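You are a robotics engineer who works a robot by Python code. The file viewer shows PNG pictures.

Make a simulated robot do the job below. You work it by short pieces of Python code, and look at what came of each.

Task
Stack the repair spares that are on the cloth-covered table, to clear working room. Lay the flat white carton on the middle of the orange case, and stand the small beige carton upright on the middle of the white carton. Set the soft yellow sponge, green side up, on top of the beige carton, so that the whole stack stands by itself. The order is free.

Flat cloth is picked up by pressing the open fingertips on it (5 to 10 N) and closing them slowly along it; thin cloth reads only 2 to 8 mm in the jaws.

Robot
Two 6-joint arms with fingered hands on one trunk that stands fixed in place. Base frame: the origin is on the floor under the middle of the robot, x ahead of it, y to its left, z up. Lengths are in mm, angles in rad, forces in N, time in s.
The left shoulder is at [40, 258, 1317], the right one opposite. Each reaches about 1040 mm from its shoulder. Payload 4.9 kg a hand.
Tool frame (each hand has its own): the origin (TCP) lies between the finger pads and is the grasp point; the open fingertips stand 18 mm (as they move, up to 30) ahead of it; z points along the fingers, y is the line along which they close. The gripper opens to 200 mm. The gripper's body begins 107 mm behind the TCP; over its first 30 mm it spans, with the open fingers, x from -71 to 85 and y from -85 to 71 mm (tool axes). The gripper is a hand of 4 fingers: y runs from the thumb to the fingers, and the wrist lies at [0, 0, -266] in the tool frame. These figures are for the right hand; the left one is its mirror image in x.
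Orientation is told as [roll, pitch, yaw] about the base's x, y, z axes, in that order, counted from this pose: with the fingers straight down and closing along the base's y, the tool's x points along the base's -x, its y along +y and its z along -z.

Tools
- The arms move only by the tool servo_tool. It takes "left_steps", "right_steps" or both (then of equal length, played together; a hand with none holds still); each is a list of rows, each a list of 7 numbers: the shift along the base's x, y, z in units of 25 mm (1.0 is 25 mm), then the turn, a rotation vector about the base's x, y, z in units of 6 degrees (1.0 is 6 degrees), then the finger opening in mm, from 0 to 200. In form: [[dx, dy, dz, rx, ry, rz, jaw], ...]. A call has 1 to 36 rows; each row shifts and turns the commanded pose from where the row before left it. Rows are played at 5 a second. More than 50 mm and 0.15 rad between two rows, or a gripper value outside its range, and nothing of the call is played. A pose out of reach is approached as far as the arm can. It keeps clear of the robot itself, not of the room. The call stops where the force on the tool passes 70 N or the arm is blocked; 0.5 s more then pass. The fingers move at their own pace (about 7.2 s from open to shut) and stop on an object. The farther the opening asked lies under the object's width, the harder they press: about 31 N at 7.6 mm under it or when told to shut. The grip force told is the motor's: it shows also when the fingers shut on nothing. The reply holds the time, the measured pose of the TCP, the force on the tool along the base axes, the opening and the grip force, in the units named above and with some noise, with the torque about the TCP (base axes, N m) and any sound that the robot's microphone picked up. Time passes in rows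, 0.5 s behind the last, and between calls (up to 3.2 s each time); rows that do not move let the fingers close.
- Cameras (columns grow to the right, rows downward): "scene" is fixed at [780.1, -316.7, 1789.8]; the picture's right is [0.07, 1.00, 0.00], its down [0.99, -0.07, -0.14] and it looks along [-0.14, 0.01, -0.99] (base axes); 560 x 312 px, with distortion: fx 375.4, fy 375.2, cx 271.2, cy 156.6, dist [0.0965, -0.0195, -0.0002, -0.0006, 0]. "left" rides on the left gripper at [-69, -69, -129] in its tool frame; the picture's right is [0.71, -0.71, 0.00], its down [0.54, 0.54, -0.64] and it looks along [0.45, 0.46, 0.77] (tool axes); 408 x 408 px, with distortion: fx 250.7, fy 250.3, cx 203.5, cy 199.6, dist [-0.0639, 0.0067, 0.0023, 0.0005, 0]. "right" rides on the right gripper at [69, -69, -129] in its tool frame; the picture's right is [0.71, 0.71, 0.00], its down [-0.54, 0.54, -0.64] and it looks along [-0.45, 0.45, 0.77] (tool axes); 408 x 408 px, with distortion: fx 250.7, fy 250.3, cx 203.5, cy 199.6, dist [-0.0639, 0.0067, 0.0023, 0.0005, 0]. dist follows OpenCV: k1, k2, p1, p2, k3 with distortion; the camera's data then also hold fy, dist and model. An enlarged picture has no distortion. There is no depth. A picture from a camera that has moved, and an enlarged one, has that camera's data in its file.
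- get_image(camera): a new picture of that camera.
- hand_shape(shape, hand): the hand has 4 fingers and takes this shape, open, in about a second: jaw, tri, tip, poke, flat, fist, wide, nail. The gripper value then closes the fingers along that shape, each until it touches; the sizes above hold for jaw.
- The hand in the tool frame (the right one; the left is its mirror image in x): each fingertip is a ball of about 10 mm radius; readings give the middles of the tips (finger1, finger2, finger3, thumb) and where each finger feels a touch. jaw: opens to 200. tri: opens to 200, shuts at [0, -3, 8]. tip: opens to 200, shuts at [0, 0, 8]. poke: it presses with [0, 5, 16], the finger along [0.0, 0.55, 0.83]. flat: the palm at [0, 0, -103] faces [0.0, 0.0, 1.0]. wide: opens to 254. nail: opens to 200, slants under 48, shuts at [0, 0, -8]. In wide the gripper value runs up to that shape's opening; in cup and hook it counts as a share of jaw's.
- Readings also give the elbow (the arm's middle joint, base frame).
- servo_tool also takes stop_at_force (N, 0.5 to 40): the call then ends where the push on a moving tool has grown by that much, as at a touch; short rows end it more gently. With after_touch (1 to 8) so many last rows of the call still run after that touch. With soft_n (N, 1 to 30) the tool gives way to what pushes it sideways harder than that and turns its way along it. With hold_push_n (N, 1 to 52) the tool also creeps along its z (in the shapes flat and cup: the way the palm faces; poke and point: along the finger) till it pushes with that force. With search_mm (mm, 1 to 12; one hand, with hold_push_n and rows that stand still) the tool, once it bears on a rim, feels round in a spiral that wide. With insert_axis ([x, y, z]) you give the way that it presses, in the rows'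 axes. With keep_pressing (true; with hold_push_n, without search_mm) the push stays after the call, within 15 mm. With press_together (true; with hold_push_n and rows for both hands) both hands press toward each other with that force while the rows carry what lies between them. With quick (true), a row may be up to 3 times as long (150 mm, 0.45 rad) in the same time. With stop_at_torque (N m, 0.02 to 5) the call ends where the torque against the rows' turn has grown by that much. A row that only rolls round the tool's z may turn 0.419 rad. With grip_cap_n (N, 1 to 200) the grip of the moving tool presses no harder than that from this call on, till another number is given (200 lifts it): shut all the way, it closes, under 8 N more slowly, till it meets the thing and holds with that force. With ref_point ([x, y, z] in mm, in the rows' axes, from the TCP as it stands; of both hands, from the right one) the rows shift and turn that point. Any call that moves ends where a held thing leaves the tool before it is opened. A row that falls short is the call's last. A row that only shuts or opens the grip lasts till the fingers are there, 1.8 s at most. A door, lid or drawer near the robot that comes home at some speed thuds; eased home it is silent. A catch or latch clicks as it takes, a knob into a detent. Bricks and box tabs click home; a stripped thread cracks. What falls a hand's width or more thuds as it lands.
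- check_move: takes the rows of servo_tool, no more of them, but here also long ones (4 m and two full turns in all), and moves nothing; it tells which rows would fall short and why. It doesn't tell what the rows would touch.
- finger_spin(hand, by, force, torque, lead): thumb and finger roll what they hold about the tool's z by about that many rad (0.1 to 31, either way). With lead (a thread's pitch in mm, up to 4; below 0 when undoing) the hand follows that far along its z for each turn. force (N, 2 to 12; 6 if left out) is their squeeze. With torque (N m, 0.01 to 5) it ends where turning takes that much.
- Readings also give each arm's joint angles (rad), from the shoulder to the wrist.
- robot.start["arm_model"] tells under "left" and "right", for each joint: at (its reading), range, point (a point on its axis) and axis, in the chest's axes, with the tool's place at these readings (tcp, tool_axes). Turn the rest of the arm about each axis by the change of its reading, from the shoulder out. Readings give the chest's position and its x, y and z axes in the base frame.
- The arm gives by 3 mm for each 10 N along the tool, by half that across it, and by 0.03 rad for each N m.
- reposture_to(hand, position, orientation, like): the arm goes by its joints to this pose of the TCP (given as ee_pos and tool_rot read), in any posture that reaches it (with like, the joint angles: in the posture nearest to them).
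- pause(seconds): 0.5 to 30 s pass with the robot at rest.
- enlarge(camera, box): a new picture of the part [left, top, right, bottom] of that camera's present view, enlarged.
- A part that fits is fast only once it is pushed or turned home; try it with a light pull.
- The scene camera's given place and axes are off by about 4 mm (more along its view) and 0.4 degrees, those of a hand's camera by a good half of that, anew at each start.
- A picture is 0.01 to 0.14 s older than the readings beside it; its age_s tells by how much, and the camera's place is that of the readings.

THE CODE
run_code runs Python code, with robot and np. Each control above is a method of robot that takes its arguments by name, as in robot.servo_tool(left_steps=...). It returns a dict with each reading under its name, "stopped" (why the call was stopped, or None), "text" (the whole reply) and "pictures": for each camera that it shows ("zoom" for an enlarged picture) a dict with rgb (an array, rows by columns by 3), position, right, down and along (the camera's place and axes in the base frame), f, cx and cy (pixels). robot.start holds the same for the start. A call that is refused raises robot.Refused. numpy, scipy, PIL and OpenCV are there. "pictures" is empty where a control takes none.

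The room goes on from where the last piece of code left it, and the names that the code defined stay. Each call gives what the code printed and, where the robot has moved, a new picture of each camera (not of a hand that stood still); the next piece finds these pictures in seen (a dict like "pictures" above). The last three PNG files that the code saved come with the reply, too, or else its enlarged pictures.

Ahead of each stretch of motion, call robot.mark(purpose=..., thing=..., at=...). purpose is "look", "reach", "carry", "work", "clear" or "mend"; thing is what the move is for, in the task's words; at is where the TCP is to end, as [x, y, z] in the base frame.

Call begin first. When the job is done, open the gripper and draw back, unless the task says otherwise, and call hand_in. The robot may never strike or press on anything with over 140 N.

Request:
begin()

```text
The code runs in /workdir/runs/start0.
time: 0.0
left_ee_pos: [737.8, -9.8, 1012.7]
left_tool_rot: [0.001, -0.001, -0.431]
left_wrist_force: [0.1, 0.5, 0.3]
left_ft_torque: [0.01, -0.01, -0.01]
left_grip_width: 199.6
left_gripper_force: 0.2
left_shape: jaw
left_fingertips: [[-109.8, -0.6, 8.1], [-0.2, 109.3, 8.1], [109.6, -0.2, 7.9], [-0.2, -109.7, 8.3]]
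left_joint angles: [1.133, -0.391, 0.0, 0.693, 0.705, -2.349, 2.325]
left_elbow: [368.0, 112.1, 1199.3]
right_ee_pos: [465.5, -529.8, 1102.1]
right_tool_rot: [-0.001, -0.001, -0.432]
right_wrist_force: [-0.2, -0.4, -0.1]
right_ft_torque: [-0.03, 0.0, 0.04]
right_grip_width: 200.3
right_gripper_force: 0.0
right_shape: jaw
right_fingertips: [[109.1, 0.2, 8.5], [0.3, 108.2, 8.1], [-109.2, 0.2, 7.7], [0.3, -109.9, 8.4]]
right_joint angles: [-0.061, 1.845, 0.0, 1.883, -1.852, 1.716, 1.782]
right_elbow: [78.5, -617.4, 1412.9]
chest position: [1.2, 0.7, 1317.7]
chest axes: [[1.0, 0.0, 0.0], [0.0, 1.0, 0.0], [0.0, 0.0, 1.0]]
at 0 s; pictures: scene, right, left
```

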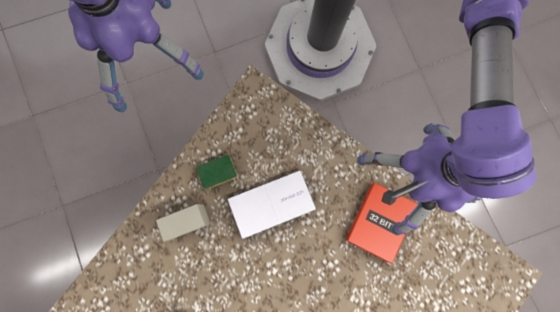

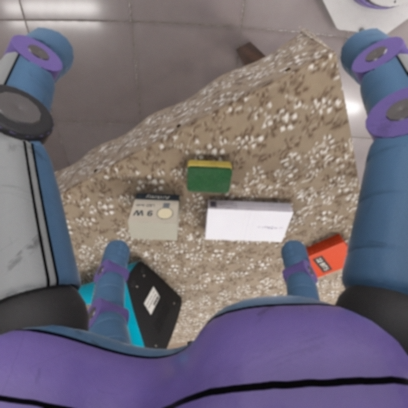

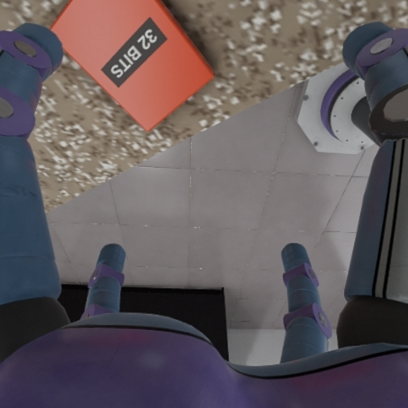

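```python
import numpy as np, cv2
from PIL import Image
print(robot.start.keys())
for k,v in robot.start['pictures'].items():
    print(k,{a:b for a,b in v.items() if a!='rgb'})
print(robot.start['arm_model'])
z1=robot.enlarge(camera='scene',box=[145,140,255,250]);z2=robot.enlarge(camera='scene',box=[215,150,325,260]);z3=robot.enlarge(camera='scene',box=[330,165,440,275])
print(z1['text']); print({a:b for a,b in z1['pictures']['zoom'].items() if a!='rgb'},z1['pictures']['zoom']['rgb'].shape)
```

```text
dict_keys(['stopped', 'text', 'time', 'left_ee_pos', 'left_tool_rot', 'left_wrist_force', 'left_ft_torque', 'left_grip_width', 'left_gripper_force', 'left_shape', 'left_fingertips', 'left_joint angles', 'left_elbow', 'right_ee_pos', 'right_tool_rot', 'right_wrist_force', 'right_ft_torque', 'right_grip_width', 'right_gripper_force', 'right_shape', 'right_fingertips', 'right_joint angles', 'right_elbow', 'chest position', 'chest axes', 'pictures', 'arm_model'])
scene {'position': array([ 780.1, -316.7, 1789.8]), 'right': array([0.0705, 0.9975, 0.    ]), 'down': array([ 0.9873, -0.0698, -0.1425]), 'along': array([-0.1421,  0.01  , -0.9898]), 'f': 375.4, 'cx': 271.2, 'cy': 156.6, 'fy': 375.2, 'dist': array([ 0.0965, -0.0195, -0.0002, -0.0006,  0.    ]), 'model': 'radial', 'age_s': 0.069}
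right {'position': array([ 373.1, -561.4, 1230.4]), 'right': array([-0.347 ,  0.9378, -0.001 ]), 'down': array([0.7182, 0.2664, 0.6427]), 'along': array([ 0.6031,  0.2223, -0.766 ]), 'f': 250.7, 'cx': 203.5, 'cy': 199.6, 'fy': 250.3, 'dist': array([-0.0639,  0.0067,  0.0023,  0.0005,  0.    ]), 'model': 'radial', 'age_s': 0.046}
left {'position': array([ 770.1, -101.2, 1141.7]), 'right': array([-9.375e-01, -3.480e-01, -7.000e-04]), 'down': array([-0.2668,  0.7175,  0.6434]), 'along': array([-0.2234,  0.6034, -0.7655]), 'f': 250.7, 'cx': 203.5, 'cy': 199.6, 'fy': 250.3, 'dist': array([-0.0639,  0.0067,  0.0023,  0.0005,  0.    ]), 'model': 'radial', 'age_s': 0.035}
{'left': {'at': [1.1322, -0.39183, 0.0, 0.69342, 0.70494, -2.34974, 2.32425], 'range': [[-1.15192, 2.96706], [-0.40143, 2.56563], [0.0, 0.0], [0.03491, 2.51327], [-2.86234, 2.86234], [-2.86234, 2.86234], [-3.00197, 3.00197]], 'point': [[40.0, 181.6, 0.0], [40.0, 258.1, 0.0], [133.7, 215.4, -43.9], [366.2, 115.6, -116.8], [489.5, 70.3, -112.6], [737.0, -9.2, -37.7], [737.0, -9.2, -92.7]], 'axis': [[0.0, -1.0, 0.0], [0.4246, 0.0, 0.9054], [0.0, 0.0, 0.0], [-0.3457, -0.9242, 0.1621], [-0.9149, 0.2936, -0.2769], [-0.8025, -0.3258, 0.4998], [-0.0004, -0.0001, 1.0]], 'slides': [False, False, False, False, False, False, False], 'tcp': [737.1, -9.1, -303.4], 'tool_axes': [[-0.9083, 0.4183, -0.0003], [0.4183, 0.9083, 0.0003], [0.0004, 0.0001, -1.0]]}, 'right': {'at': [-0.06196, 1.84481, 0.0, 1.88391, -1.85249, 1.71548, 1.7825], 'range': [[-1.15192, 2.96706], [-0.40143, 2.56563], [0.0, 0.0], [0.03491, 2.51327], [-2.86234, 2.86234], [-2.86234, 2.86234], [-3.00197, 3.00197]], 'point': [[40.0, -181.7, 0.0], [40.0, -258.1, 0.0], [41.9, -365.9, 30.2], [78.9, -617.4, 98.8], [209.8, -609.6, 88.5], [465.3, -529.4, 50.0], [465.3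, -529.4, -5.0]], 'axis': [[0.0, -1.0, 0.0], [-0.9981, 0.0, 0.0618], [0.0, 0.0, 0.0], [0.0595, 0.2706, 0.9608], [0.9444, 0.2966, -0.142], [0.189, 0.845, -0.5002], [0.0, 0.0, -1.0]], 'slides': [False, False, False, False, False, False, False], 'tcp': [465.3, -529.4, -215.7], 'tool_axes': [[-0.9082, 0.4185, 0.0], [0.4185, 0.9082, 0.0], [0.0, 0.0, -1.0]]}}
2.85 times; it has an f, cx and cy of its own
{'position': array([ 780.1, -316.7, 1789.8]), 'right': array([0.0705, 0.9975, 0.    ]), 'down': array([ 0.9873, -0.0698, -0.1425]), 'along': array([-0.1421,  0.01  , -0.9898]), 'f': 1069.1, 'cx': 480.5, 'cy': 47.1, 'age_s': 0.069} (312, 560, 3)
at 0 s; pictures: 002_zoom.png, 003_zoom.png, 004_zoom.png
```

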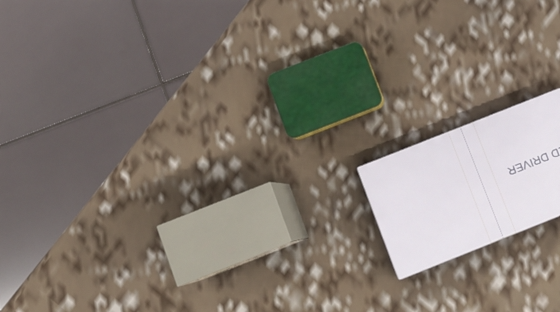

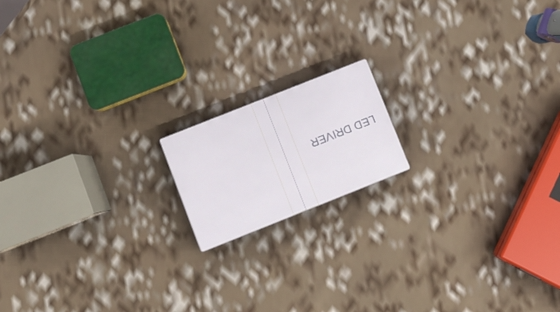

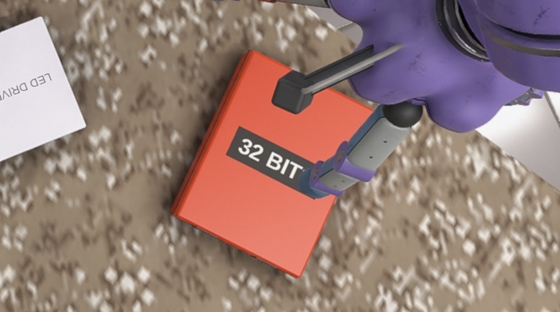

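```python
r1=robot.enlarge(camera='right',box=[115,145,245,275]);r2=robot.enlarge(camera='right',box=[195,160,355,320]);l1=robot.enlarge(camera='left',box=[30,0,230,200])
for r in (r1,r2,l1): print({a:b for a,b in r['pictures']['zoom'].items() if a!='rgb'},r['pictures']['zoom']['rgb'].shape)
```

```text
{'position': array([ 373.1, -561.4, 1230.4]), 'right': array([-0.347 ,  0.9378, -0.001 ]), 'down': array([0.7182, 0.2664, 0.6427]), 'along': array([ 0.6031,  0.2223, -0.766 ]), 'f': 776.1, 'cx': 278.1, 'cy': 171.6, 'age_s': 0.046} (408, 408, 3)
{'position': array([ 373.1, -561.4, 1230.4]), 'right': array([-0.347 ,  0.9378, -0.001 ]), 'down': array([0.7182, 0.2664, 0.6427]), 'along': array([ 0.6031,  0.2223, -0.766 ]), 'f': 617.8, 'cx': 21.2, 'cy': 100.9, 'age_s': 0.046} (408, 408, 3)
{'position': array([ 770.1, -101.2, 1141.7]), 'right': array([-9.375e-01, -3.480e-01, -7.000e-04]), 'down': array([-0.2668,  0.7175,  0.6434]), 'along': array([-0.2234,  0.6034, -0.7655]), 'f': 469.5, 'cx': 354.2, 'cy': 407.3, 'age_s': 0.035} (408, 408, 3)
at 0 s; pictures: 005_zoom.png, 006_zoom.png, 007_zoom.png
```

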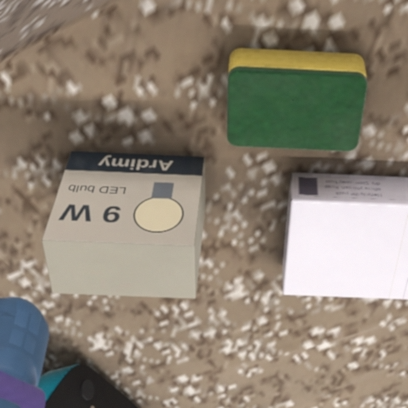

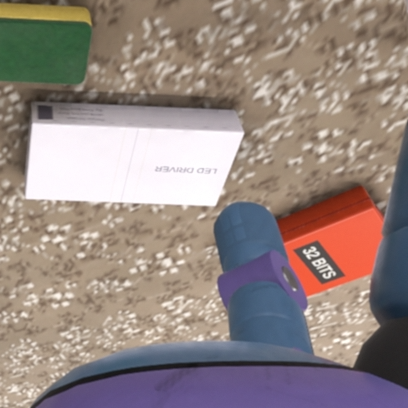

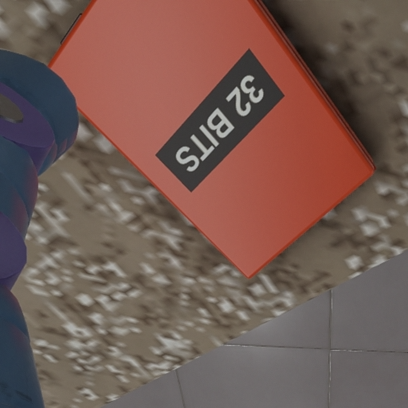

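```python
def ray(p,uv):
    u,v=uv
    if 'dist' in p:
        K=np.array([[p['f'],0,p['cx']],[0,p['fy'],p['cy']],[0,0,1]])
        x,y=cv2.undistortPoints(np.array([[[u,v]]],float),K,np.array(p['dist']))[0,0]
    else:
        x=(u-p['cx'])/p['f'];y=(v-p['cy'])/p['f']
    d=p['right']*x+p['down']*y+p['along']
    return np.array(p['position'],float),d/np.linalg.norm(d)
def tri(*obs):
    A=np.zeros((3,3));b=np.zeros(3);rs=[]
    for p,uv in obs:
        o,d=ray(p,uv);M=np.eye(3)-np.outer(d,d);A+=M;b+=M@o;rs.append((o,M))
    X=np.linalg.solve(A,b)
    return X.round(1),[round(float(np.linalg.norm(M@(X-o))),1) for o,M in rs]
def onz(p,uv,z):
    o,d=ray(p,uv);return (o+d*(z-o[2])/d[2]).round(1)
def proj(p,X):
    q=np.array(X,float)-p['position'];x=q@p['right']/(q@p['along']);y=q@p['down']/(q@p['along'])
    if 'dist' in p:
        k1,k2,p1,p2,k3=p['dist'];r2=x*x+y*y;s=1+k1*r2+k2*r2*r2
        x,y=x*s+2*p1*x*y+p2*(r2+2*x*x),y*s+p1*(r2+2*y*y)+2*p2*x*y
    return np.array([p['f']*x+p['cx'],p.get('fy',p['f'])*y+p['cy']])
Z1,Z2,Z3,R1,R2,L1=[r['pictures']['zoom'] for r in (z1,z2,z3,r1,r2,l1)]
print('beige top')
for a,b in [((157,225),(43,240)),((271,182),(195,246)),((291,244),(195,297)),((178,286),(53,292))]: print(tri((Z1,a),(R1,b)))
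print('beige bottom',tri((Z1,(289,183)),(R1,(204,157))))
print('white top')
for a,b in [((160,140),(31,122)),((367,59),(244,132)),((410,168),(217,206)),((202,251),(26,198))]: print(tri((Z2,a),(R2,b)))
print('sponge top')
for a,b in [((264,73),(228,66)),((360,39),(367,73)),((383,104),(357,151)),((289,139),(227,146))]: print(tri((Z1,a),(R1,b)))
print('orange label')
print(tri((Z3,(239,126)),(L1,(249,48)),(R2,(318,241))));print(tri((Z3,(239,126)),(L1,(284,95)),(R2,(318,241))))
print(tri((Z3,(226,154)),(L1,(249,48)),(R2,(295,251))))
zz=[robot.enlarge(camera='scene',box=b)['pictures']['zoom'] for b in ([150,197,215,249],[185,146,250,198],[340,180,430,265])]
```

```text
beige top
(array([ 779.4, -588. ,  860.2]), [6.9, 6.9])
(array([ 748.9, -489.7,  860.5]), [6.5, 6.5])
(array([ 802.6, -474.8,  857.8]), [7.1, 7.1])
(array([ 831.9, -572.3,  858.5]), [6.7, 6.7])
beige bottom (array([ 748. , -490.9,  766. ]), [6.5, 6.5])
white top
(array([ 739.5, -422.7,  795.9]), [5.9, 5.9])
(array([ 677.9, -228.1,  799. ]), [4.7, 4.7])
(array([ 780.2, -195.8,  799.2]), [6.0, 6.0])
(array([ 842.2, -389.6,  796.2]), [6.4, 6.4])
sponge top
(array([ 644.9, -503.8,  796.5]), [7.1, 7.1])
(array([ 618.6, -414.3,  795.1]), [5.7, 5.7])
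(array([ 680.9, -395.1,  796.3]), [6.9, 6.9])
(array([ 708.3, -483.6,  796.7]), [6.6, 6.6])
orange label
(array([801.7, -59.5, 800.3]), [8.4, 20.9, 14.4])
(array([794. , -53.4, 796.6]), [7.2, 5.0, 4.6])
(array([818.2, -68.2, 797.7]), [7.3, 5.1, 5.5])
at 0 s; pictures: 008_zoom.png, 009_zoom.png, 010_zoom.png
```

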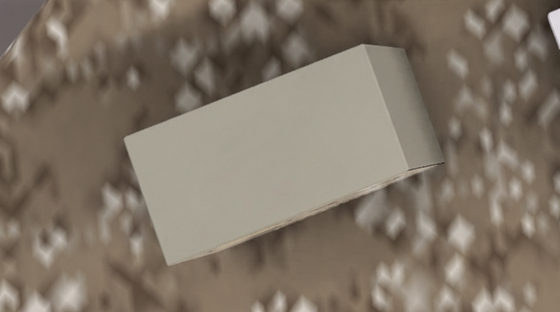

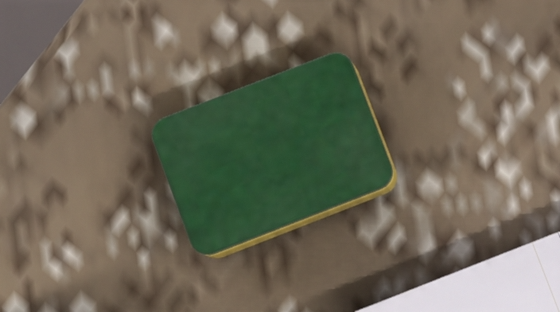

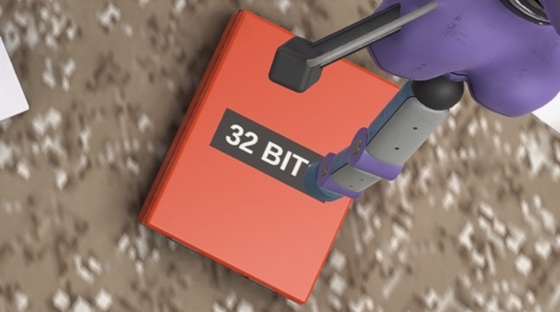

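```python
from scipy.spatial.transform import Rotation as Rot
R0=np.diag([-1.,1,-1])
def Rtool(rpy): return Rot.from_euler('xyz',rpy).as_matrix()@R0
def rpy_of(R): return Rot.from_matrix(R@R0).as_euler('xyz')
S=robot.start; P0=S['pictures']
def tips(r,h): return np.array(r[h+'_ee_pos'])+np.array(r[h+'_fingertips'])@Rtool(r[h+'_tool_rot']).T
print([onz(zz[2],c,797) for c in [(243,10),(145,222),(305,303),(274,156.5)]])
tiles=[];tipz={}
for h in ('left','right'):
    for i,X in enumerate(tips(S,h)):
        uv=proj(P0['scene'],X);print(h,i,X.round(1),uv.round(1))
        if 0<uv[0]<560 and 0<uv[1]<312:
            b=[int(uv[0]-46),max(0,int(uv[1]-26)),int(uv[0]+46),max(52,int(uv[1]+26))]
            p=robot.enlarge(camera='scene',box=b)['pictures']['zoom'];tipz[h,i]=p
            im=p['rgb'].copy();q=proj(p,X);rad=p['f']*10/np.linalg.norm(X-p['position'])
            cv2.circle(im,tuple(int(round(a)) for a in q),int(rad),(255,255,0),1)
            cv2.putText(im,f'{h}{i} {q.round(0)}',(5,20),0,0.6,(255,255,0),1)
            tiles.append(im)
while len(tiles)%2: tiles.append(tiles[0]*0)
Image.fromarray(np.vstack([np.hstack(tiles[i:i+2]) for i in range(0,len(tiles),2)])).save('tips.png')
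```

```text
[array([725.4, -41.7, 797. ]), array([ 868.3, -126.4,  797. ]), array([930.9, -21. , 797. ]), array([829.7, -31.2, 797. ])]
left 0 [ 837.3  -56.2 1004.7] [401.3 230.6]
left 1 [ 783.7   89.4 1004.7] [470.9 199.5]
left 2 [ 638.2   35.8 1004.7] [434.  131.4]
left 3 [ 692.2 -109.5 1004.3] [366.7 161.7]
right 0 [ 366.5 -484.  1093.5] [170.4   3.8]
right 1 [ 510.5 -431.4 1093.9] [201.6  73.8]
right 2 [ 564.8 -575.3 1094.5] [125.7 105.8]
right 3 [ 419.2 -629.5 1093.8] [94.3 33.3]
at 0 s; pictures: tips.png
```

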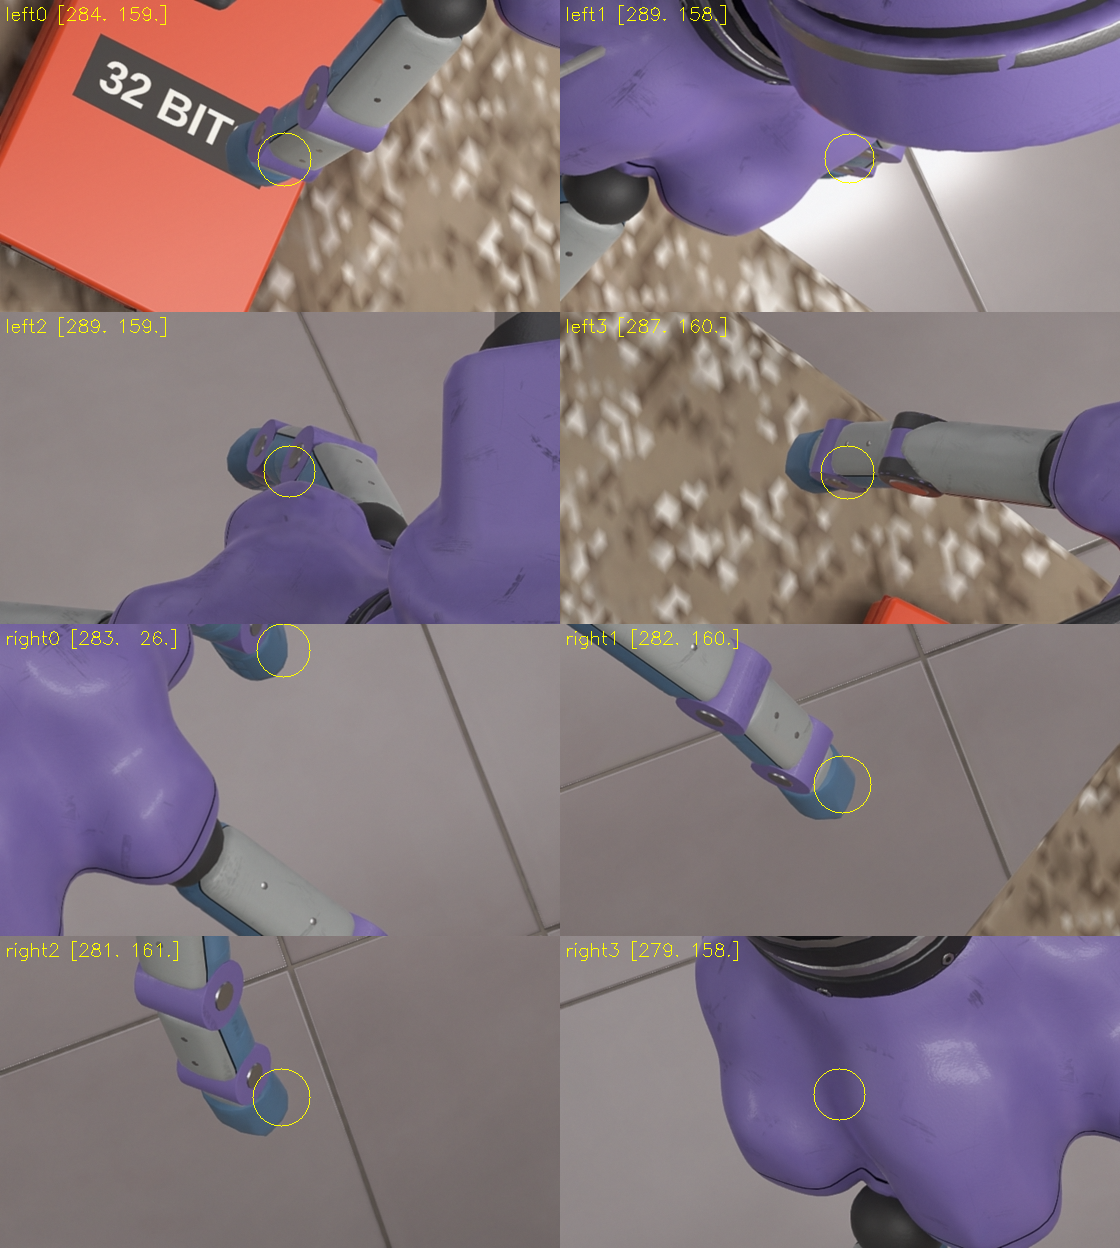

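```python
from scipy.optimize import least_squares
def projN(p,X):
    q=X-p['position'];w=q@p['along'];x=q@p['right']/w;y=q@p['down']/w
    if 'dist' in p:
        k1,k2,p1,p2,k3=p['dist'];r2=x*x+y*y;s=1+k1*r2+k2*r2*r2
        x,y=x*s+2*p1*x*y+p2*(r2+2*x*x),y*s+p1*(r2+2*y*y)+2*p2*x*y
    return np.stack([p['f']*x+p['cx'],p.get('fy',p['f'])*y+p['cy']],-1)
def ortho(p,z,x0=380,x1=1060,y0=-800,y1=420,s=1.0):
    xs,ys=np.meshgrid(np.arange(x0,x1,s),np.arange(y0,y1,s),indexing='ij')
    uv=projN(p,np.stack([xs,ys,xs*0+z],-1)).astype(np.float32)
    return cv2.remap(p['rgb'],uv[...,0],uv[...,1],cv2.INTER_CUBIC)
sA=robot.enlarge(camera='scene',box=[90,110,370,267])['pictures']['zoom']
sB=robot.enlarge(camera='scene',box=[280,130,560,287])['pictures']['zoom']
rA=robot.enlarge(camera='right',box=[100,60,350,310])['pictures']['zoom']
o=[ortho(p,766) for p in (P0['scene'],rA,P0['left'])]
Image.fromarray(np.vstack(o)).resize((915,1530)).save('ortho.png')
```

```text
at 0 s; pictures: ortho.png
```

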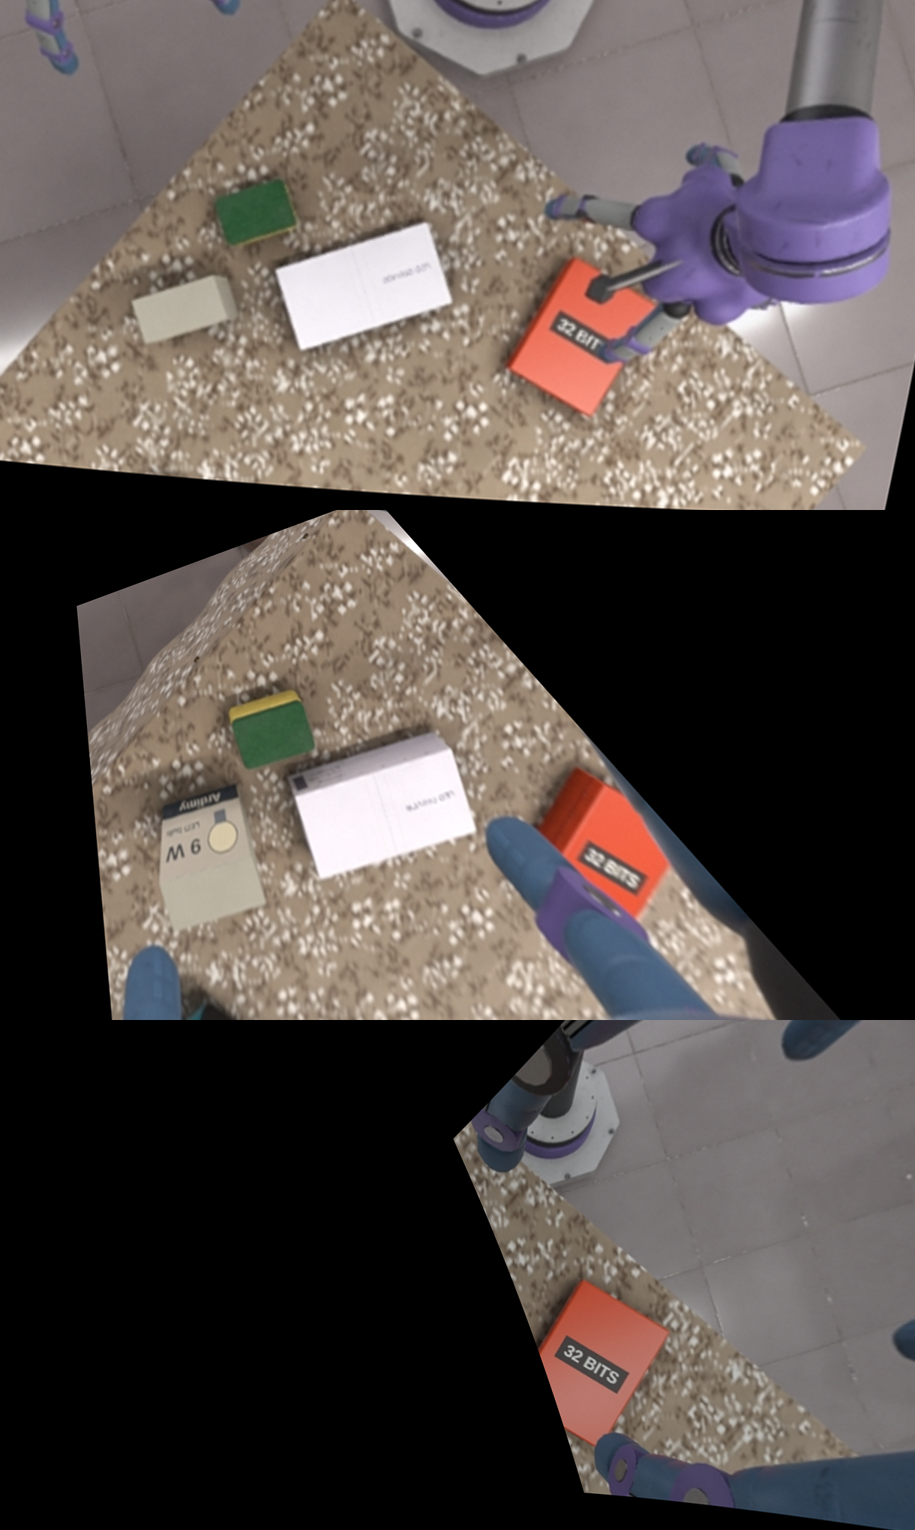

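```python
def gray(im,sg=1.5): return cv2.GaussianBlur(cv2.cvtColor(im,cv2.COLOR_RGB2GRAY).astype(np.float32),(0,0),sg)
def clothmask(im):
    f=cv2.GaussianBlur(im.astype(np.float32),(0,0),2);r,g,b=f[...,0],f[...,1],f[...,2]
    return (r>g*1.02)&(g>b*1.04)&(r<g*1.4)&(r>40)
def match(pa,pb,z=766,w=24,sr=28,step=30,thr=0.85,ca=None,cb=None):
    ca=ca or pa;cb=cb or pb
    A,B=ortho(ca,z),ortho(cb,z);ga,gb=gray(A),gray(B);ma,mb=clothmask(A),clothmask(B);out=[]
    for i in range(w+sr,A.shape[0]-w-sr,step):
        for j in range(w+sr,A.shape[1]-w-sr,step):
            if ma[i-w:i+w+1,j-w:j+w+1].mean()<0.97: continue
            c=cv2.matchTemplate(gb[i-w-sr:i+w+sr+1,j-w-sr:j+w+sr+1],ga[i-w:i+w+1,j-w:j+w+1],cv2.TM_CCOEFF_NORMED)
            a,b=np.unravel_index(c.argmax(),c.shape)
            if c[a,b]<thr or a in(0,2*sr) or b in (0,2*sr): continue
            da=0.5*(c[a-1,b]-c[a+1,b])/(c[a-1,b]-2*c[a,b]+c[a+1,b]);db=0.5*(c[a,b-1]-c[a,b+1])/(c[a,b-1]-2*c[a,b]+c[a,b+1])
            ii,jj=i+a-sr,j+b-sr
            if mb[ii-w:ii+w+1,jj-w:jj+w+1].mean()<0.95: continue
            out.append((projN(ca,np.array([380+i,-800+j,z],float)),projN(cb,np.array([380+ii+da,-800+jj+db,z]))))
    return out
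M=[]
for (na,pa),(nb,pb),st in [(('right',rA),('scene',sA),30),(('right',rA),('scene',sB),30),(('left',P0['left']),('scene',sB),15),(('left',P0['left']),('right',rA),15)]:
    m=match(pa,pb,step=st,w=18 if na=='left' else 24);print(na,nb,len(m))
    if m: M.append((na,pa,np.array([a for a,b in m]),nb,pb,np.array([b for a,b in m])))
def corr(p,c):
    q=dict(p);B=np.array([p['right'],p['down'],p['along']]).T
    B2=B@Rot.from_rotvec(c[3:6]).as_matrix();q['position']=p['position']+B@c[:3];q['right'],q['down'],q['along']=B2.T;return q
def rays(p,uv):
    uv=np.array(uv,float).reshape(-1,2)
    if 'dist' in p:
        K=np.array([[p['f'],0,p['cx']],[0,p['fy'],p['cy']],[0,0,1]]);n=cv2.undistortPoints(uv[:,None],K,np.array(p['dist']))[:,0]
    else: n=(uv-[p['cx'],p['cy']])/p['f']
    return n[:,:1]*p['right']+n[:,1:]*p['down']+p['along']
def onzN(p,uv,z):
    d=rays(p,uv);return p['position']+d*((z-p['position'][2])/d[:,2])[:,None]
idx={'scene':0,'right':6,'left':12}
tipobs=[(('left',0),(256,157)),(('left',2),(256,145)),(('left',3),(256,151)),(('right',0),(258,26)),(('right',1),(262,165)),(('right',2),(255,167))]
def res(x,verbose=False):
    C=lambda n,p:corr(p,x[idx[n]:idx[n]+6]);out=[]
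    for na,pa,ua,nb,pb,ub in M:
        e=(onzN(C(na,pa),ua,x[18])-onzN(C(nb,pb),ub,x[18]))[:,:2]
        if verbose: print(na,nb,e.mean(0).round(2),e.std(0).round(2))
        out.append(e.ravel()/0.8)
    for (h,i),uv in tipobs:
        e=projN(C('scene',tipz[h,i]),tips(S,h)[i])-uv
        if verbose: print(h,i,e.round(1))
        out.append(e/6)
    out+= [x[0:3]/[4,4,6],x[3:6]/0.007,x[6:9]/2.5,x[9:12]/0.004,x[12:15]/2.5,x[15:18]/0.004]
    return np.concatenate(out)
x0=np.zeros(19);x0[18]=766
sol=least_squares(res,x0,loss='soft_l1',f_scale=2,x_scale=[1,1,1,.002,.002,.002]*3+[1]);cal=sol.x
res(cal,True);print(cal.round(4));print(np.sqrt(np.diag(np.linalg.inv(sol.jac.T@sol.jac))).round(4))
C=lambda n,p:corr(p,cal[idx[n]:idx[n]+6])
print('beige top')
for a,b in [((157,225),(43,240)),((271,182),(195,246)),((291,244),(195,297)),((178,286),(53,292))]: print(tri((C('scene',Z1),a),(C('right',R1),b)))
print('beige bottom',tri((C('scene',Z1),(289,183)),(C('right',R1),(204,157))))
print('white top')
for a,b in [((160,140),(31,122)),((367,59),(244,132)),((410,168),(217,206)),((202,251),(26,198))]: print(tri((C('scene',Z2),a),(C('right',R2),b)))
print('sponge top')
for a,b in [((264,73),(228,66)),((360,39),(367,73)),((383,104),(357,151)),((289,139),(227,146))]: print(tri((C('scene',Z1),a),(C('right',R1),b)))
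print('orange')
print(tri((C('scene',zz[2]),(226,108)),(C('left',L1),(284,95))),tri((C('scene',zz[2]),(209,145)),(C('left',L1),(249,48))))
print(tri((C('scene',zz[2]),(243,10)),(C('left',L1),(373,171))))
```

```text
right scene 85
right scene 50
left scene 117
left right 38
right scene [-0.06 -0.01] [0.24 0.34]
right scene [0.06 0.03] [0.27 0.18]
left scene [0.02 0.01] [0.16 0.09]
left right [-0.06 -0.03] [0.31 0.2 ]
left 0 [ 1.5 -5. ]
left 2 [1.7 9.4]
left 3 [3.5 4.5]
right 0 [-3.9  1.6]
right 1 [-6.7 -4.4]
right 2 [-1.2 -3.7]
[ 1.794500e+00  7.612000e-01 -1.955700e+00  4.000000e-04  8.700000e-03
  4.600000e-03 -4.111100e+00  7.410000e-01 -2.608000e+00 -3.100000e-03
  2.000000e-04  2.000000e-04  4.183000e-01 -1.302000e-01  4.464000e-01
  1.000000e-03  1.600000e-03  5.600000e-03  7.624567e+02]
[1.7861e+00 2.0991e+00 1.9839e+00 2.5000e-03 1.9000e-03 2.1000e-03
 1.3339e+00 1.8968e+00 1.2178e+00 6.0000e-04 1.5000e-03 1.6000e-03
 1.3102e+00 1.2647e+00 1.7349e+00 2.2000e-03 2.1000e-03 2.0000e-03
 2.7338e+00]
beige top
(array([ 780.6, -585.5,  860.8]), [0.1, 0.1])
(array([ 751.5, -486.8,  859.6]), [0.0, 0.0])
(array([ 805.3, -472. ,  857.5]), [0.7, 0.7])
(array([ 833.3, -569.9,  859.4]), [0.0, 0.0])
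beige bottom (array([ 750.8, -487.6,  764.1]), [0.3, 0.3])
white top
(array([ 742.9, -418.9,  793.5]), [0.4, 0.4])
(array([ 682.4, -221.1,  794.6]), [0.3, 0.3])
(array([ 785.3, -189.5,  796.6]), [1.0, 1.0])
(array([ 846. , -386. ,  795.2]), [0.3, 0.3])
sponge top
(array([ 647.3, -500.5,  793.1]), [0.2, 0.2])
(array([ 621.7, -409.7,  789.8]), [0.5, 0.5])
(array([ 684.5, -390.6,  792.4]), [0.8, 0.8])
(array([ 711.1, -480.3,  794.3]), [0.0, 0.0])
orange
(array([796.2, -50.1, 793.6]), [0.4, 0.4]) (array([821.1, -65.6, 795.4]), [0.4, 0.4])
(array([727.5, -28.1, 788.5]), [0.2, 0.2])
at 0 s; pictures: none, as the robot has not moved
```

```python
rc=robot.enlarge(camera='right',box=[290,220,358,288])['pictures']['zoom']
rw=robot.enlarge(camera='right',box=[200,172,296,268])['pictures']['zoom']
rs=robot.enlarge(camera='right',box=[175,142,243,210])['pictures']['zoom']
rb=robot.enlarge(camera='right',box=[120,183,188,251])['pictures']['zoom']
Image.fromarray(np.vstack([np.hstack([rc['rgb'],rw['rgb']]),np.hstack([rs['rgb'],rb['rgb']])])).resize((1224,1224),Image.LANCZOS).save('a.png')
Image.fromarray(zz[2]['rgb']).resize((1120,624),Image.LANCZOS).save('b.png')
print([onz(C('scene',zz[2]),c,794.5) for c in [(243,10),(145,222),(305,304),(274,157)]])
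lab=np.array([onz(C('left',L1),c,794.5) for c in [(284,95),(249,48),(155,153),(191,193)]]);print(lab,lab.mean(0))
print([onz(C('left',L1),c,794.5) for c in [(372,170),(250,278)]])
```

```text
[array([728. , -30. , 794.5]), array([ 871.3, -116.2,  794.5]), array([935.7, -10.3, 794.5]), array([833.4, -20. , 794.5])]
[[795.7 -50.4 794.5]
 [820.9 -65.8 794.5]
 [867.7  10.2 794.5]
 [841.9  27.4 794.5]] [831.55 -19.65 794.5 ]
[array([729. , -29.6, 794.5]), array([790.1,  75.3, 794.5])]
at 0 s; pictures: a.png, b.png
```

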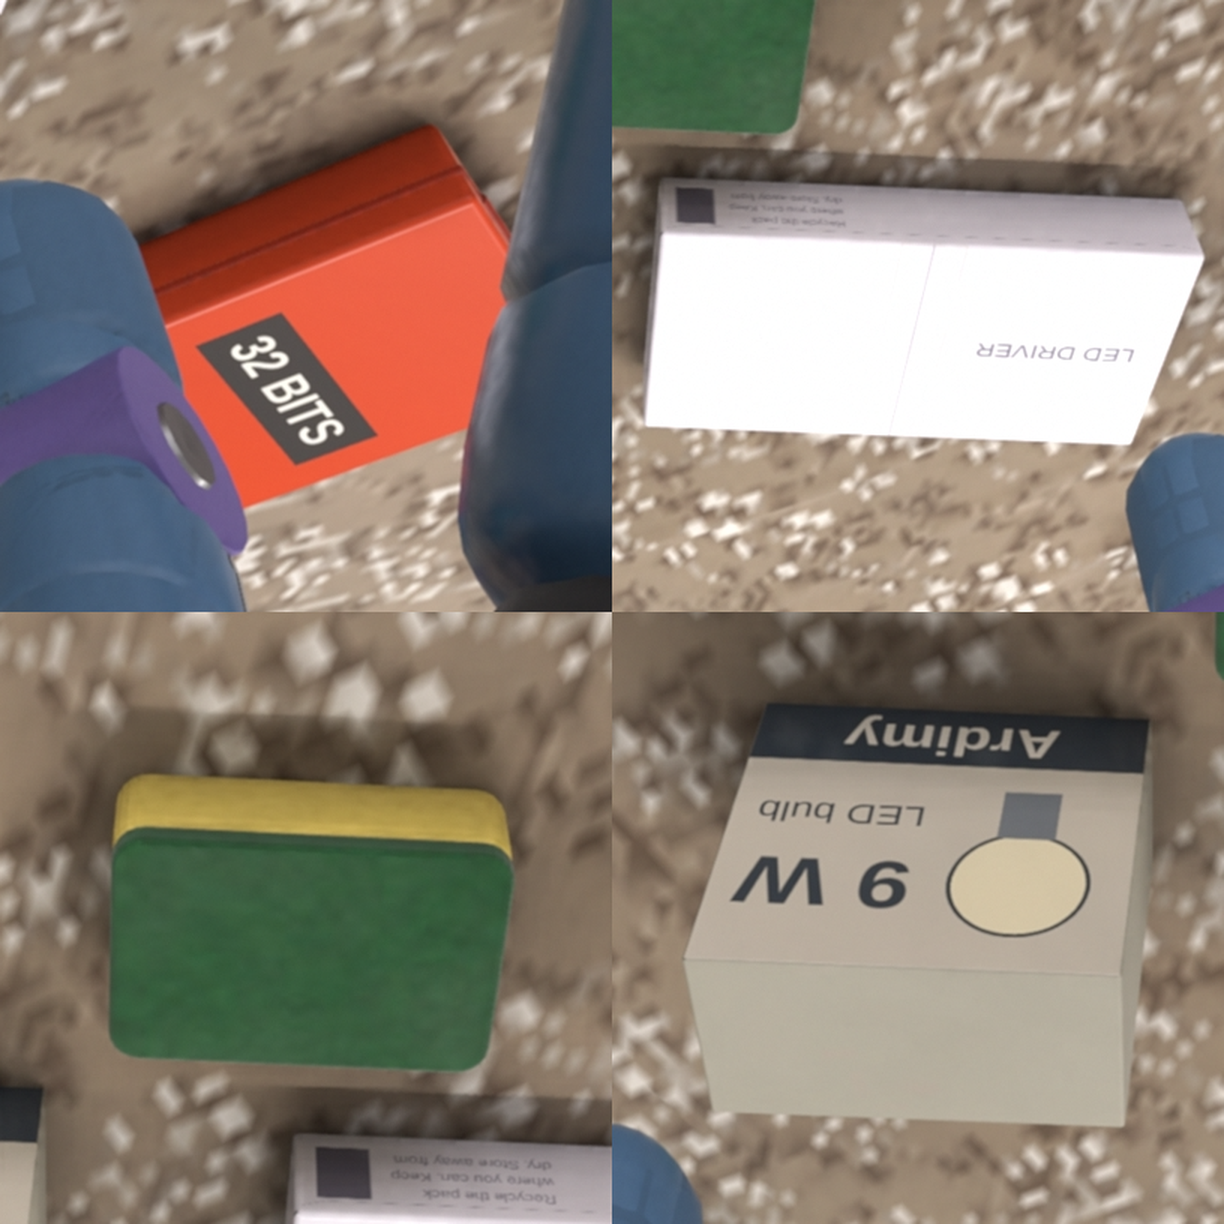

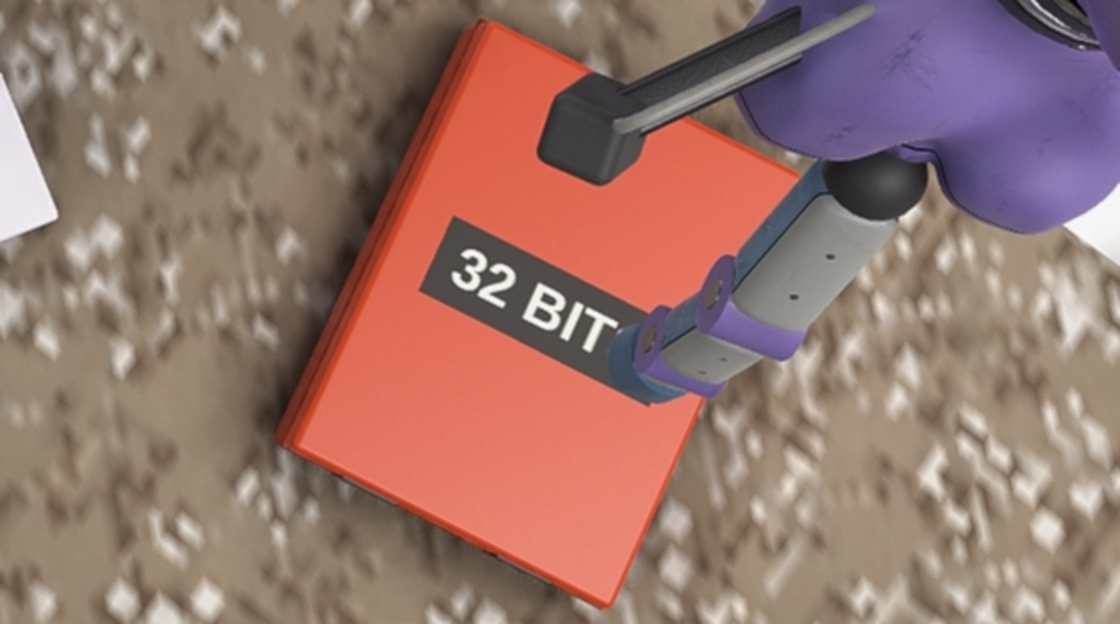

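```python
AM=S['arm_model']
def fk(h,q):
    m=AM[h];R=np.eye(3);t=np.zeros(3);pts=[]
    for a,p,q0,qq in zip(m['axis'],m['point'],m['at'],q):
        a=np.array(a);p=np.array(p);pts.append(R@p+t+[0,0,1317])
        Ri=Rot.from_rotvec(a*(qq-q0)).as_matrix();t=R@(p-Ri@p)+t;R=R@Ri
    return R@np.array(m['tcp'])+t+[0,0,1317],R@np.array(m['tool_axes']).T,np.array(pts)
for e in (0.035,0.1,0.2,0.3,0.4,0.5,0.6,0.7):
    q=list(AM['right']['at']);q[3]=e;p,R,pts=fk('right',q);print(e,np.linalg.norm(pts[5]-pts[1]).round(1))
def Rz(d): return Rot.from_euler('z',d,degrees=True).as_matrix()
def lean(az,t):  # fingers point toward azimuth az by t degrees
    a=np.radians(az);return Rot.from_rotvec(np.radians(t)*np.array([np.sin(a),-np.cos(a),0])).as_matrix()
def pose(yaw,az=0,t=0): return lean(az,t)@Rz(yaw)@R0
def row(p0,Ra,p1,Rb,j): return list((np.array(p1)-p0)/25)+list(np.degrees(Rot.from_matrix(Rb@Ra.T).as_rotvec())/6)+[j]
pR=np.array(S['right_ee_pos']);RR=Rtool(S['right_tool_rot']);pL=np.array(S['left_ee_pos']);RL=Rtool(S['left_tool_rot'])
for t in (0,14,20,24,28):
    Rg=pose(0,16.7,t);p=np.array([831.5,-19.7,824]);w=p-266*Rg[:,2]
    print(t,np.linalg.norm(w-[40,-258,1317]).round(1),robot.check_move(right_steps=[row(pR,RR,p,Rg,200)])['text'])
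cr=C('right',rw)
print([onz(cr,np.array(c)/1.5-[408,0],762.5) for c in [(661,178),(1184,199)]],[onz(cr,np.array(c)/1.5-[408,0],795) for c in [(660,231),(1204,254),(1132,445),(646,426)]])
cr=C('right',rs)
print([onz(cr,np.array(c)/1.5-[0,408],762.5) for c in [(310,781)]],[onz(cr,np.array(c)/1.5-[0,408],792.5) for c in [(312,846),(298,1064),(110,945),(501,965)]])
cr=C('right',rb)
print([onz(cr,np.array(c)/1.5-[408,408],762.5) for c in [(768,703),(1149,719)]],[onz(cr,np.array(c)/1.5-[408,408],859) for c in [(685,958),(1121,975),(1124,1126),(715,1109)]])
```

```text
0.035 772.2
0.1 773.5
0.2 773.9
0.3 772.3
0.4 768.8
0.5 763.4
0.6 756.1
0.7 746.9
0 857.2 right hand would fall short: row 1 (row 1: joint 2 at its end (1 is at the shoulder); short by 548.0 mm and 0.332 rad; no clear posture reaches the last pose from here)
right fingertips at the last pose, as now bent (base frame): [[722.0, -19.0, 815.0], [831.0, 90.0, 815.0], [940.0, -19.0, 815.0], [831.0, -129.0, 815.0]]
14 797.6 right hand would fall short: row 1 (row 1: joint 2 at its end (1 is at the shoulder); short by 536.0 mm and 0.384 rad; no clear posture reaches the last pose from here)
right fingertips at the last pose, as now bent (base frame): [[727.0, -18.0, 790.0], [832.0, 90.0, 823.0], [939.0, -20.0, 840.0], [834.0, -128.0, 808.0]]
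20 774.7 right hand would fall short: row 1 (row 1: joint 2 at its end (1 is at the shoulder); short by 529.0 mm and 0.436 rad; no clear posture reaches the last pose from here)
right fingertips at the last pose, as now bent (base frame): [[731.0, -17.0, 780.0], [832.0, 90.0, 826.0], [937.0, -20.0, 851.0], [836.0, -128.0, 805.0]]
24 760.7 right hand would fall short: row 1 (row 1: joint 2 at its end (1 is at the shoulder); short by 527.0 mm and 0.471 rad; no clear posture reaches the last pose from here)
right fingertips at the last pose, as now bent (base frame): [[734.0, -16.0, 773.0], [832.0, 90.0, 829.0], [935.0, -21.0, 858.0], [837.0, -128.0, 803.0]]
28 747.7 right hand would fall short: row 1 (row 1: joint 2 at its end (1 is at the shoulder); short by 522.0 mm and 0.506 rad; no clear posture reaches the last pose from here; it does with the tool turned by [0.349, -0.384, 0.122] rad about the base axes)
right fingertips at the last pose, as now bent (base frame): [[738.0, -15.0, 767.0], [831.0, 90.0, 831.0], [932.0, -22.0, 865.0], [838.0, -127.0, 801.0]]
[array([ 743.4, -418.1,  762.5]), array([ 681.8, -220.8,  762.5])] [array([ 742.2, -419.4,  795. ]), array([ 681.6, -222.1,  795. ]), array([ 786.9, -188.3,  795. ]), array([ 847.1, -385.6,  795. ])]
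[array([ 637.4, -454.6,  762.5])] [array([ 636.7, -454.9,  792.5]), array([ 698.2, -434.8,  792.5]), array([ 679.8, -490.3,  792.5]), array([ 652.5, -399.7,  792.5])]
[array([ 782.2, -585.7,  762.5]), array([ 751.8, -487.7,  762.5])] [array([ 782.3, -585.6,  859. ]), array([ 751.9, -487.2,  859. ]), array([ 804.2, -471.1,  859. ]), array([ 833.9, -569.7,  859. ])]
at 0 s; pictures: scene
```

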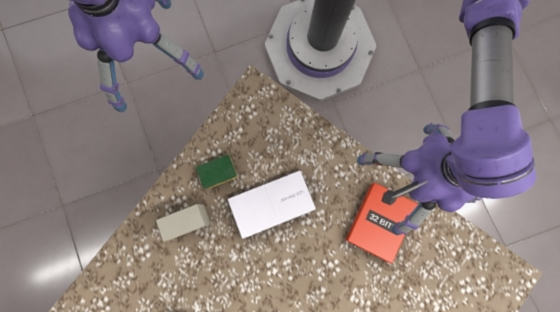

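```python
J=[0,1,3,4,5,6]
def ik(h,p,R,q0):
    rg=np.array(AM[h]['range'])[J]
    def f(x):
        q=np.zeros(7);q[J]=x;pp,RR_,_=fk(h,q)
        return np.r_[pp-p,300*Rot.from_matrix(RR_@R.T).as_rotvec()]
    s=least_squares(f,np.clip(np.array(q0)[J],rg[:,0]+1e-3,rg[:,1]-1e-3),bounds=(rg[:,0],rg[:,1]),max_nfev=60)
    q=np.zeros(7);q[J]=s.x;return q,np.linalg.norm(s.fun)
def G(yaw,al,be=0): return lean(yaw+90,be)@lean(yaw,al)@Rz(yaw)@R0
def tcp(tipmid,R): return np.array(tipmid,float)-8*R[:,2]
TZ=762.5
W=np.array([764.4,-303.9]);B=np.array([793,-528.4]);SP=np.array([666.5,-445]);CS=np.array([831.7,-19.8])
keys={'wpre':([*W,TZ+130],G(-72.7,12)),'wpick':([*W,TZ+22],G(-72.7,12)),'wplace':([*CS,TZ+54],G(8,22)),'wover':([*CS,TZ+90],G(8,20)),
'bpick':([*B,TZ+72],G(-73,19,6)),'bplace':([*CS,TZ+136.5],G(8,19,6)),'spick':([*SP,TZ+19],G(-72,11,2)),'splace':([*CS,TZ+180],G(8,14.5,2))}
rng=np.random.default_rng(0);sols=[]
p,R=keys['wpre']
for i in range(30):
    rg=np.array(AM['right']['range']);q,e=ik('right',tcp(p,R),R,rng.uniform(rg[:,0],rg[:,1]))
    if e<1 and not any(np.abs(q-s).max()<0.05 for s in sols): sols.append(q)
qs=np.array(S['right_joint angles'])
for s in sols:
    print('---',s.round(2));q=s
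    for k,(p,R) in keys.items():
        q,e=ik('right',tcp(p,R),R,q);pts=fk('right',q)[2];print(k,q.round(2),round(e,1),'elbow',pts[3].round(0),np.linalg.norm(pts[5]-pts[1]).round(0))
    for t in np.linspace(0,1,6):
        pp,RR_,pts=fk('right',qs+(s-qs)*t);print('   ',pp.round(0),RR_[:,2].round(2))
print(robot.check_move(left_steps=[row(pL,RL,[560,330,1100],RL,200)])['text'])
```

```text
--- [ 0.89 -0.01  0.    0.89  2.2   2.13  2.08]
wpre [ 0.89 -0.01  0.    0.89  2.2   2.13  2.08] 0.0 elbow [ 352. -253. 1109.] 725.0
wpick [ 0.9  -0.01  0.    0.61  2.4   1.74  2.33] 0.0 elbow [ 352. -254. 1110.] 755.0
wplace [ 0.98 -0.31  0.    0.45  2.56  1.27  1.37] 0.0 elbow [ 355. -146. 1147.] 766.0
wover [ 1.01 -0.31  0.    0.51  2.53  1.41  1.31] 0.0 elbow [ 358. -144. 1156.] 763.0
bpick [0.98 0.27 0.   0.53 2.6  1.52 2.23] 0.0 elbow [ 356. -356. 1142.] 761.0
bplace [ 1.   -0.28  0.    0.65  2.59  1.58  1.2 ] 0.0 elbow [ 359. -154. 1151.] 752.0
spick [0.51 0.26 0.   1.2  2.56 1.98 2.07] 0.0 elbow [ 246. -354. 1019.] 673.0
splace [ 1.17 -0.3   0.    0.46  2.52  1.67  1.2 ] 0.0 elbow [ 381. -148. 1208.] 766.0
    [ 466. -530. 1102.] [ 0.  0. -1.]
    [ 480. -371. 1239.] [ 0.03  0.93 -0.37]
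    [ 471. -474. 1458.] [-0.14  0.66  0.73]
    [ 482. -728. 1392.] [-0.38 -0.47  0.8 ]
    [ 625. -717. 1074.] [-0.2  -0.95 -0.24]
    [ 764. -302.  900.] [ 0.06 -0.2  -0.98]
--- [ 0.89 -0.01  0.    0.89  0.52 -2.13  0.4 ]
wpre [ 0.89 -0.01  0.    0.89  0.52 -2.13  0.4 ] 0.0 elbow [ 352. -253. 1109.] 725.0
wpick [ 0.9  -0.01  0.    0.61  0.33 -1.74  0.26] 0.0 elbow [ 352. -254. 1110.] 755.0
wplace [ 0.99 -0.31  0.    0.45  0.13 -1.27 -1.06] 0.0 elbow [ 355. -146. 1147.] 766.0
wover [ 1.01 -0.31  0.    0.5   0.19 -1.41 -1.03] 0.0 elbow [ 358. -144. 1156.] 763.0
bpick [ 0.98  0.27  0.    0.53  0.35 -1.52 -0.02] 0.0 elbow [ 356. -356. 1142.] 761.0
bplace [ 1.   -0.28  0.    0.65  0.39 -1.58 -1.  ] 0.0 elbow [ 359. -154. 1151.] 752.0
spick [ 0.51  0.26  0.    1.2   0.72 -1.98  0.23] 0.0 elbow [ 246. -354. 1019.] 673.0
splace [ 1.17 -0.3   0.    0.46  0.39 -1.67 -0.93] 0.0 elbow [ 381. -148. 1208.] 766.0
    [ 466. -530. 1102.] [ 0.  0. -1.]
    [ 665. -498. 1199.] [ 0.72  0.45 -0.53]
    [ 766. -633. 1322.] [0.97 0.07 0.22]
    [ 788. -768. 1206.] [ 0.78 -0.62  0.1 ]
    [ 805. -628.  970.] [ 0.48 -0.62 -0.63]
    [ 764. -302.  900.] [ 0.06 -0.2  -0.98]
left hand would fall short: row 1 (row 1: the arm would meet the robot's body; short by 383.0 mm and 0.0 rad; no clear posture reaches the last pose from here; it does with the tool turned by [-0.227, -0.471, 0.0] rad about the base axes)
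left fingertips at the last pose, as now bent (base frame): [[659.0, 285.0, 1093.0], [605.0, 431.0, 1093.0], [459.0, 377.0, 1093.0], [513.0, 231.0, 1093.0]]
at 0 s; pictures: scene
```

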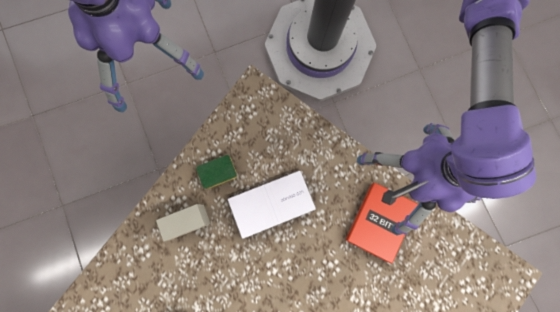

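```python
for p,t in [([740,400,1020],10),([700,420,1020],15),([660,430,1010],20)]:
    Rg=lean(0,t)@Rz(25)@RL
    print(p,t,ik('left',np.array(p),Rg,S['left_joint angles'])[0].round(2),robot.check_move(left_steps=[row(pL,RL,p,Rg,200)])['text'])
for p,be in [([760,-320,1030],25),([760,-340,1040],40),([740,-380,1050],55)]:
    R=G(-72.7,12,be);q,e=ik('right',tcp(p,R),R,sols[1]);print(p,be,q.round(2),e.round(1))
    print(robot.check_move(right_steps=[row(pR,RR,tcp(p,R),R,200)])['text'])
    for t in np.linspace(0,1,6):
        pp,RR_,pts=fk('right',qs+(q-qs)*t);print('   ',pp.round(0),RR_[:,2].round(2))
```

```text
[740, 400, 1020] 10 [ 0.87  0.26  0.    1.22  1.19 -2.49  2.45] every row is in reach
left fingertips at the last pose, as now bent (base frame): [[849.0, 401.0, 1032.0], [740.0, 511.0, 1013.0], [632.0, 400.0, 994.0], [741.0, 291.0, 1013.0]]
[700, 420, 1020] 15 [ 0.7   0.37  0.    1.48  1.33 -2.49  2.51] every row is in reach
left fingertips at the last pose, as now bent (base frame): [[808.0, 421.0, 1042.0], [701.0, 531.0, 1013.0], [595.0, 420.0, 985.0], [702.0, 311.0, 1013.0]]
[660, 430, 1010] 20 [ 0.52  0.5   0.    1.7   1.39 -2.34  2.51] every row is in reach
left fingertips at the last pose, as now bent (base frame): [[765.0, 431.0, 1041.0], [662.0, 541.0, 1003.0], [559.0, 430.0, 966.0], [663.0, 321.0, 1003.0]]
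[760, -320, 1030] 25 [ 0.69  0.1   0.    1.55  0.8  -2.2   0.48] 0.0
right hand would fall short: row 1 (row 1: joint 2 at its end (1 is at the shoulder); short by 187.0 mm and 0.506 rad; another posture of the arm reaches the last pose)
right fingertips at the last pose, as now bent (base frame): [[737.0, -215.0, 1009.0], [854.0, -290.0, 1075.0], [782.0, -424.0, 1050.0], [665.0, -349.0, 983.0]]
    [ 466. -530. 1102.] [ 0.  0. -1.]
    [ 638. -421. 1190.] [ 0.64  0.55 -0.54]
    [ 736. -489. 1354.] [0.92 0.28 0.26]
    [ 768. -628. 1312.] [ 0.88 -0.42  0.24]
    [ 787. -562. 1121.] [ 0.74 -0.51 -0.44]
    [ 756. -319. 1037.] [ 0.46 -0.08 -0.89]
[760, -340, 1040] 40 [ 0.52  0.23  0.    1.73  0.8  -1.85  0.4 ] 0.0
right hand would fall short: row 1 (row 1: joint 2 at its end (1 is at the shoulder); short by 119.0 mm and 0.384 rad; another posture of the arm reaches the last pose)
right fingertips at the last pose, as now bent (base frame): [[742.0, -233.0, 1022.0], [839.0, -315.0, 1109.0], [778.0, -446.0, 1056.0], [679.0, -365.0, 968.0]]
    [ 466. -530. 1102.] [ 0.  0. -1.]
    [ 612. -399. 1167.] [ 0.56  0.57 -0.6 ]
    [ 712. -423. 1323.] [0.88 0.45 0.16]
    [ 757. -549. 1325.] [ 0.94 -0.18  0.3 ]
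    [ 780. -537. 1163.] [ 0.88 -0.4  -0.25]
    [ 755. -340. 1046.] [ 0.66 -0.01 -0.75]
[740, -380, 1050] 55 [ 0.29  0.5   0.    1.89  0.85 -1.39  0.37] 0.0
right hand would fall short: row 1 (row 1: joint 6 at its end (1 is at the shoulder); short by 110.0 mm and 0.471 rad; another posture of the arm reaches the last pose)
right fingertips at the last pose, as now bent (base frame): [[726.0, -272.0, 1036.0], [799.0, -361.0, 1138.0], [754.0, -487.0, 1062.0], [680.0, -398.0, 959.0]]
    [ 466. -530. 1102.] [ 0.  0. -1.]
    [ 578. -385. 1141.] [ 0.44  0.58 -0.68]
    [ 672. -362. 1273.] [ 0.78  0.63 -0.02]
    [ 730. -459. 1312.] [0.95 0.15 0.27]
    [ 756. -500. 1195.] [ 0.98 -0.18 -0.07]
    [ 733. -380. 1054.] [ 0.83  0.04 -0.56]
at 0 s; pictures: scene
```

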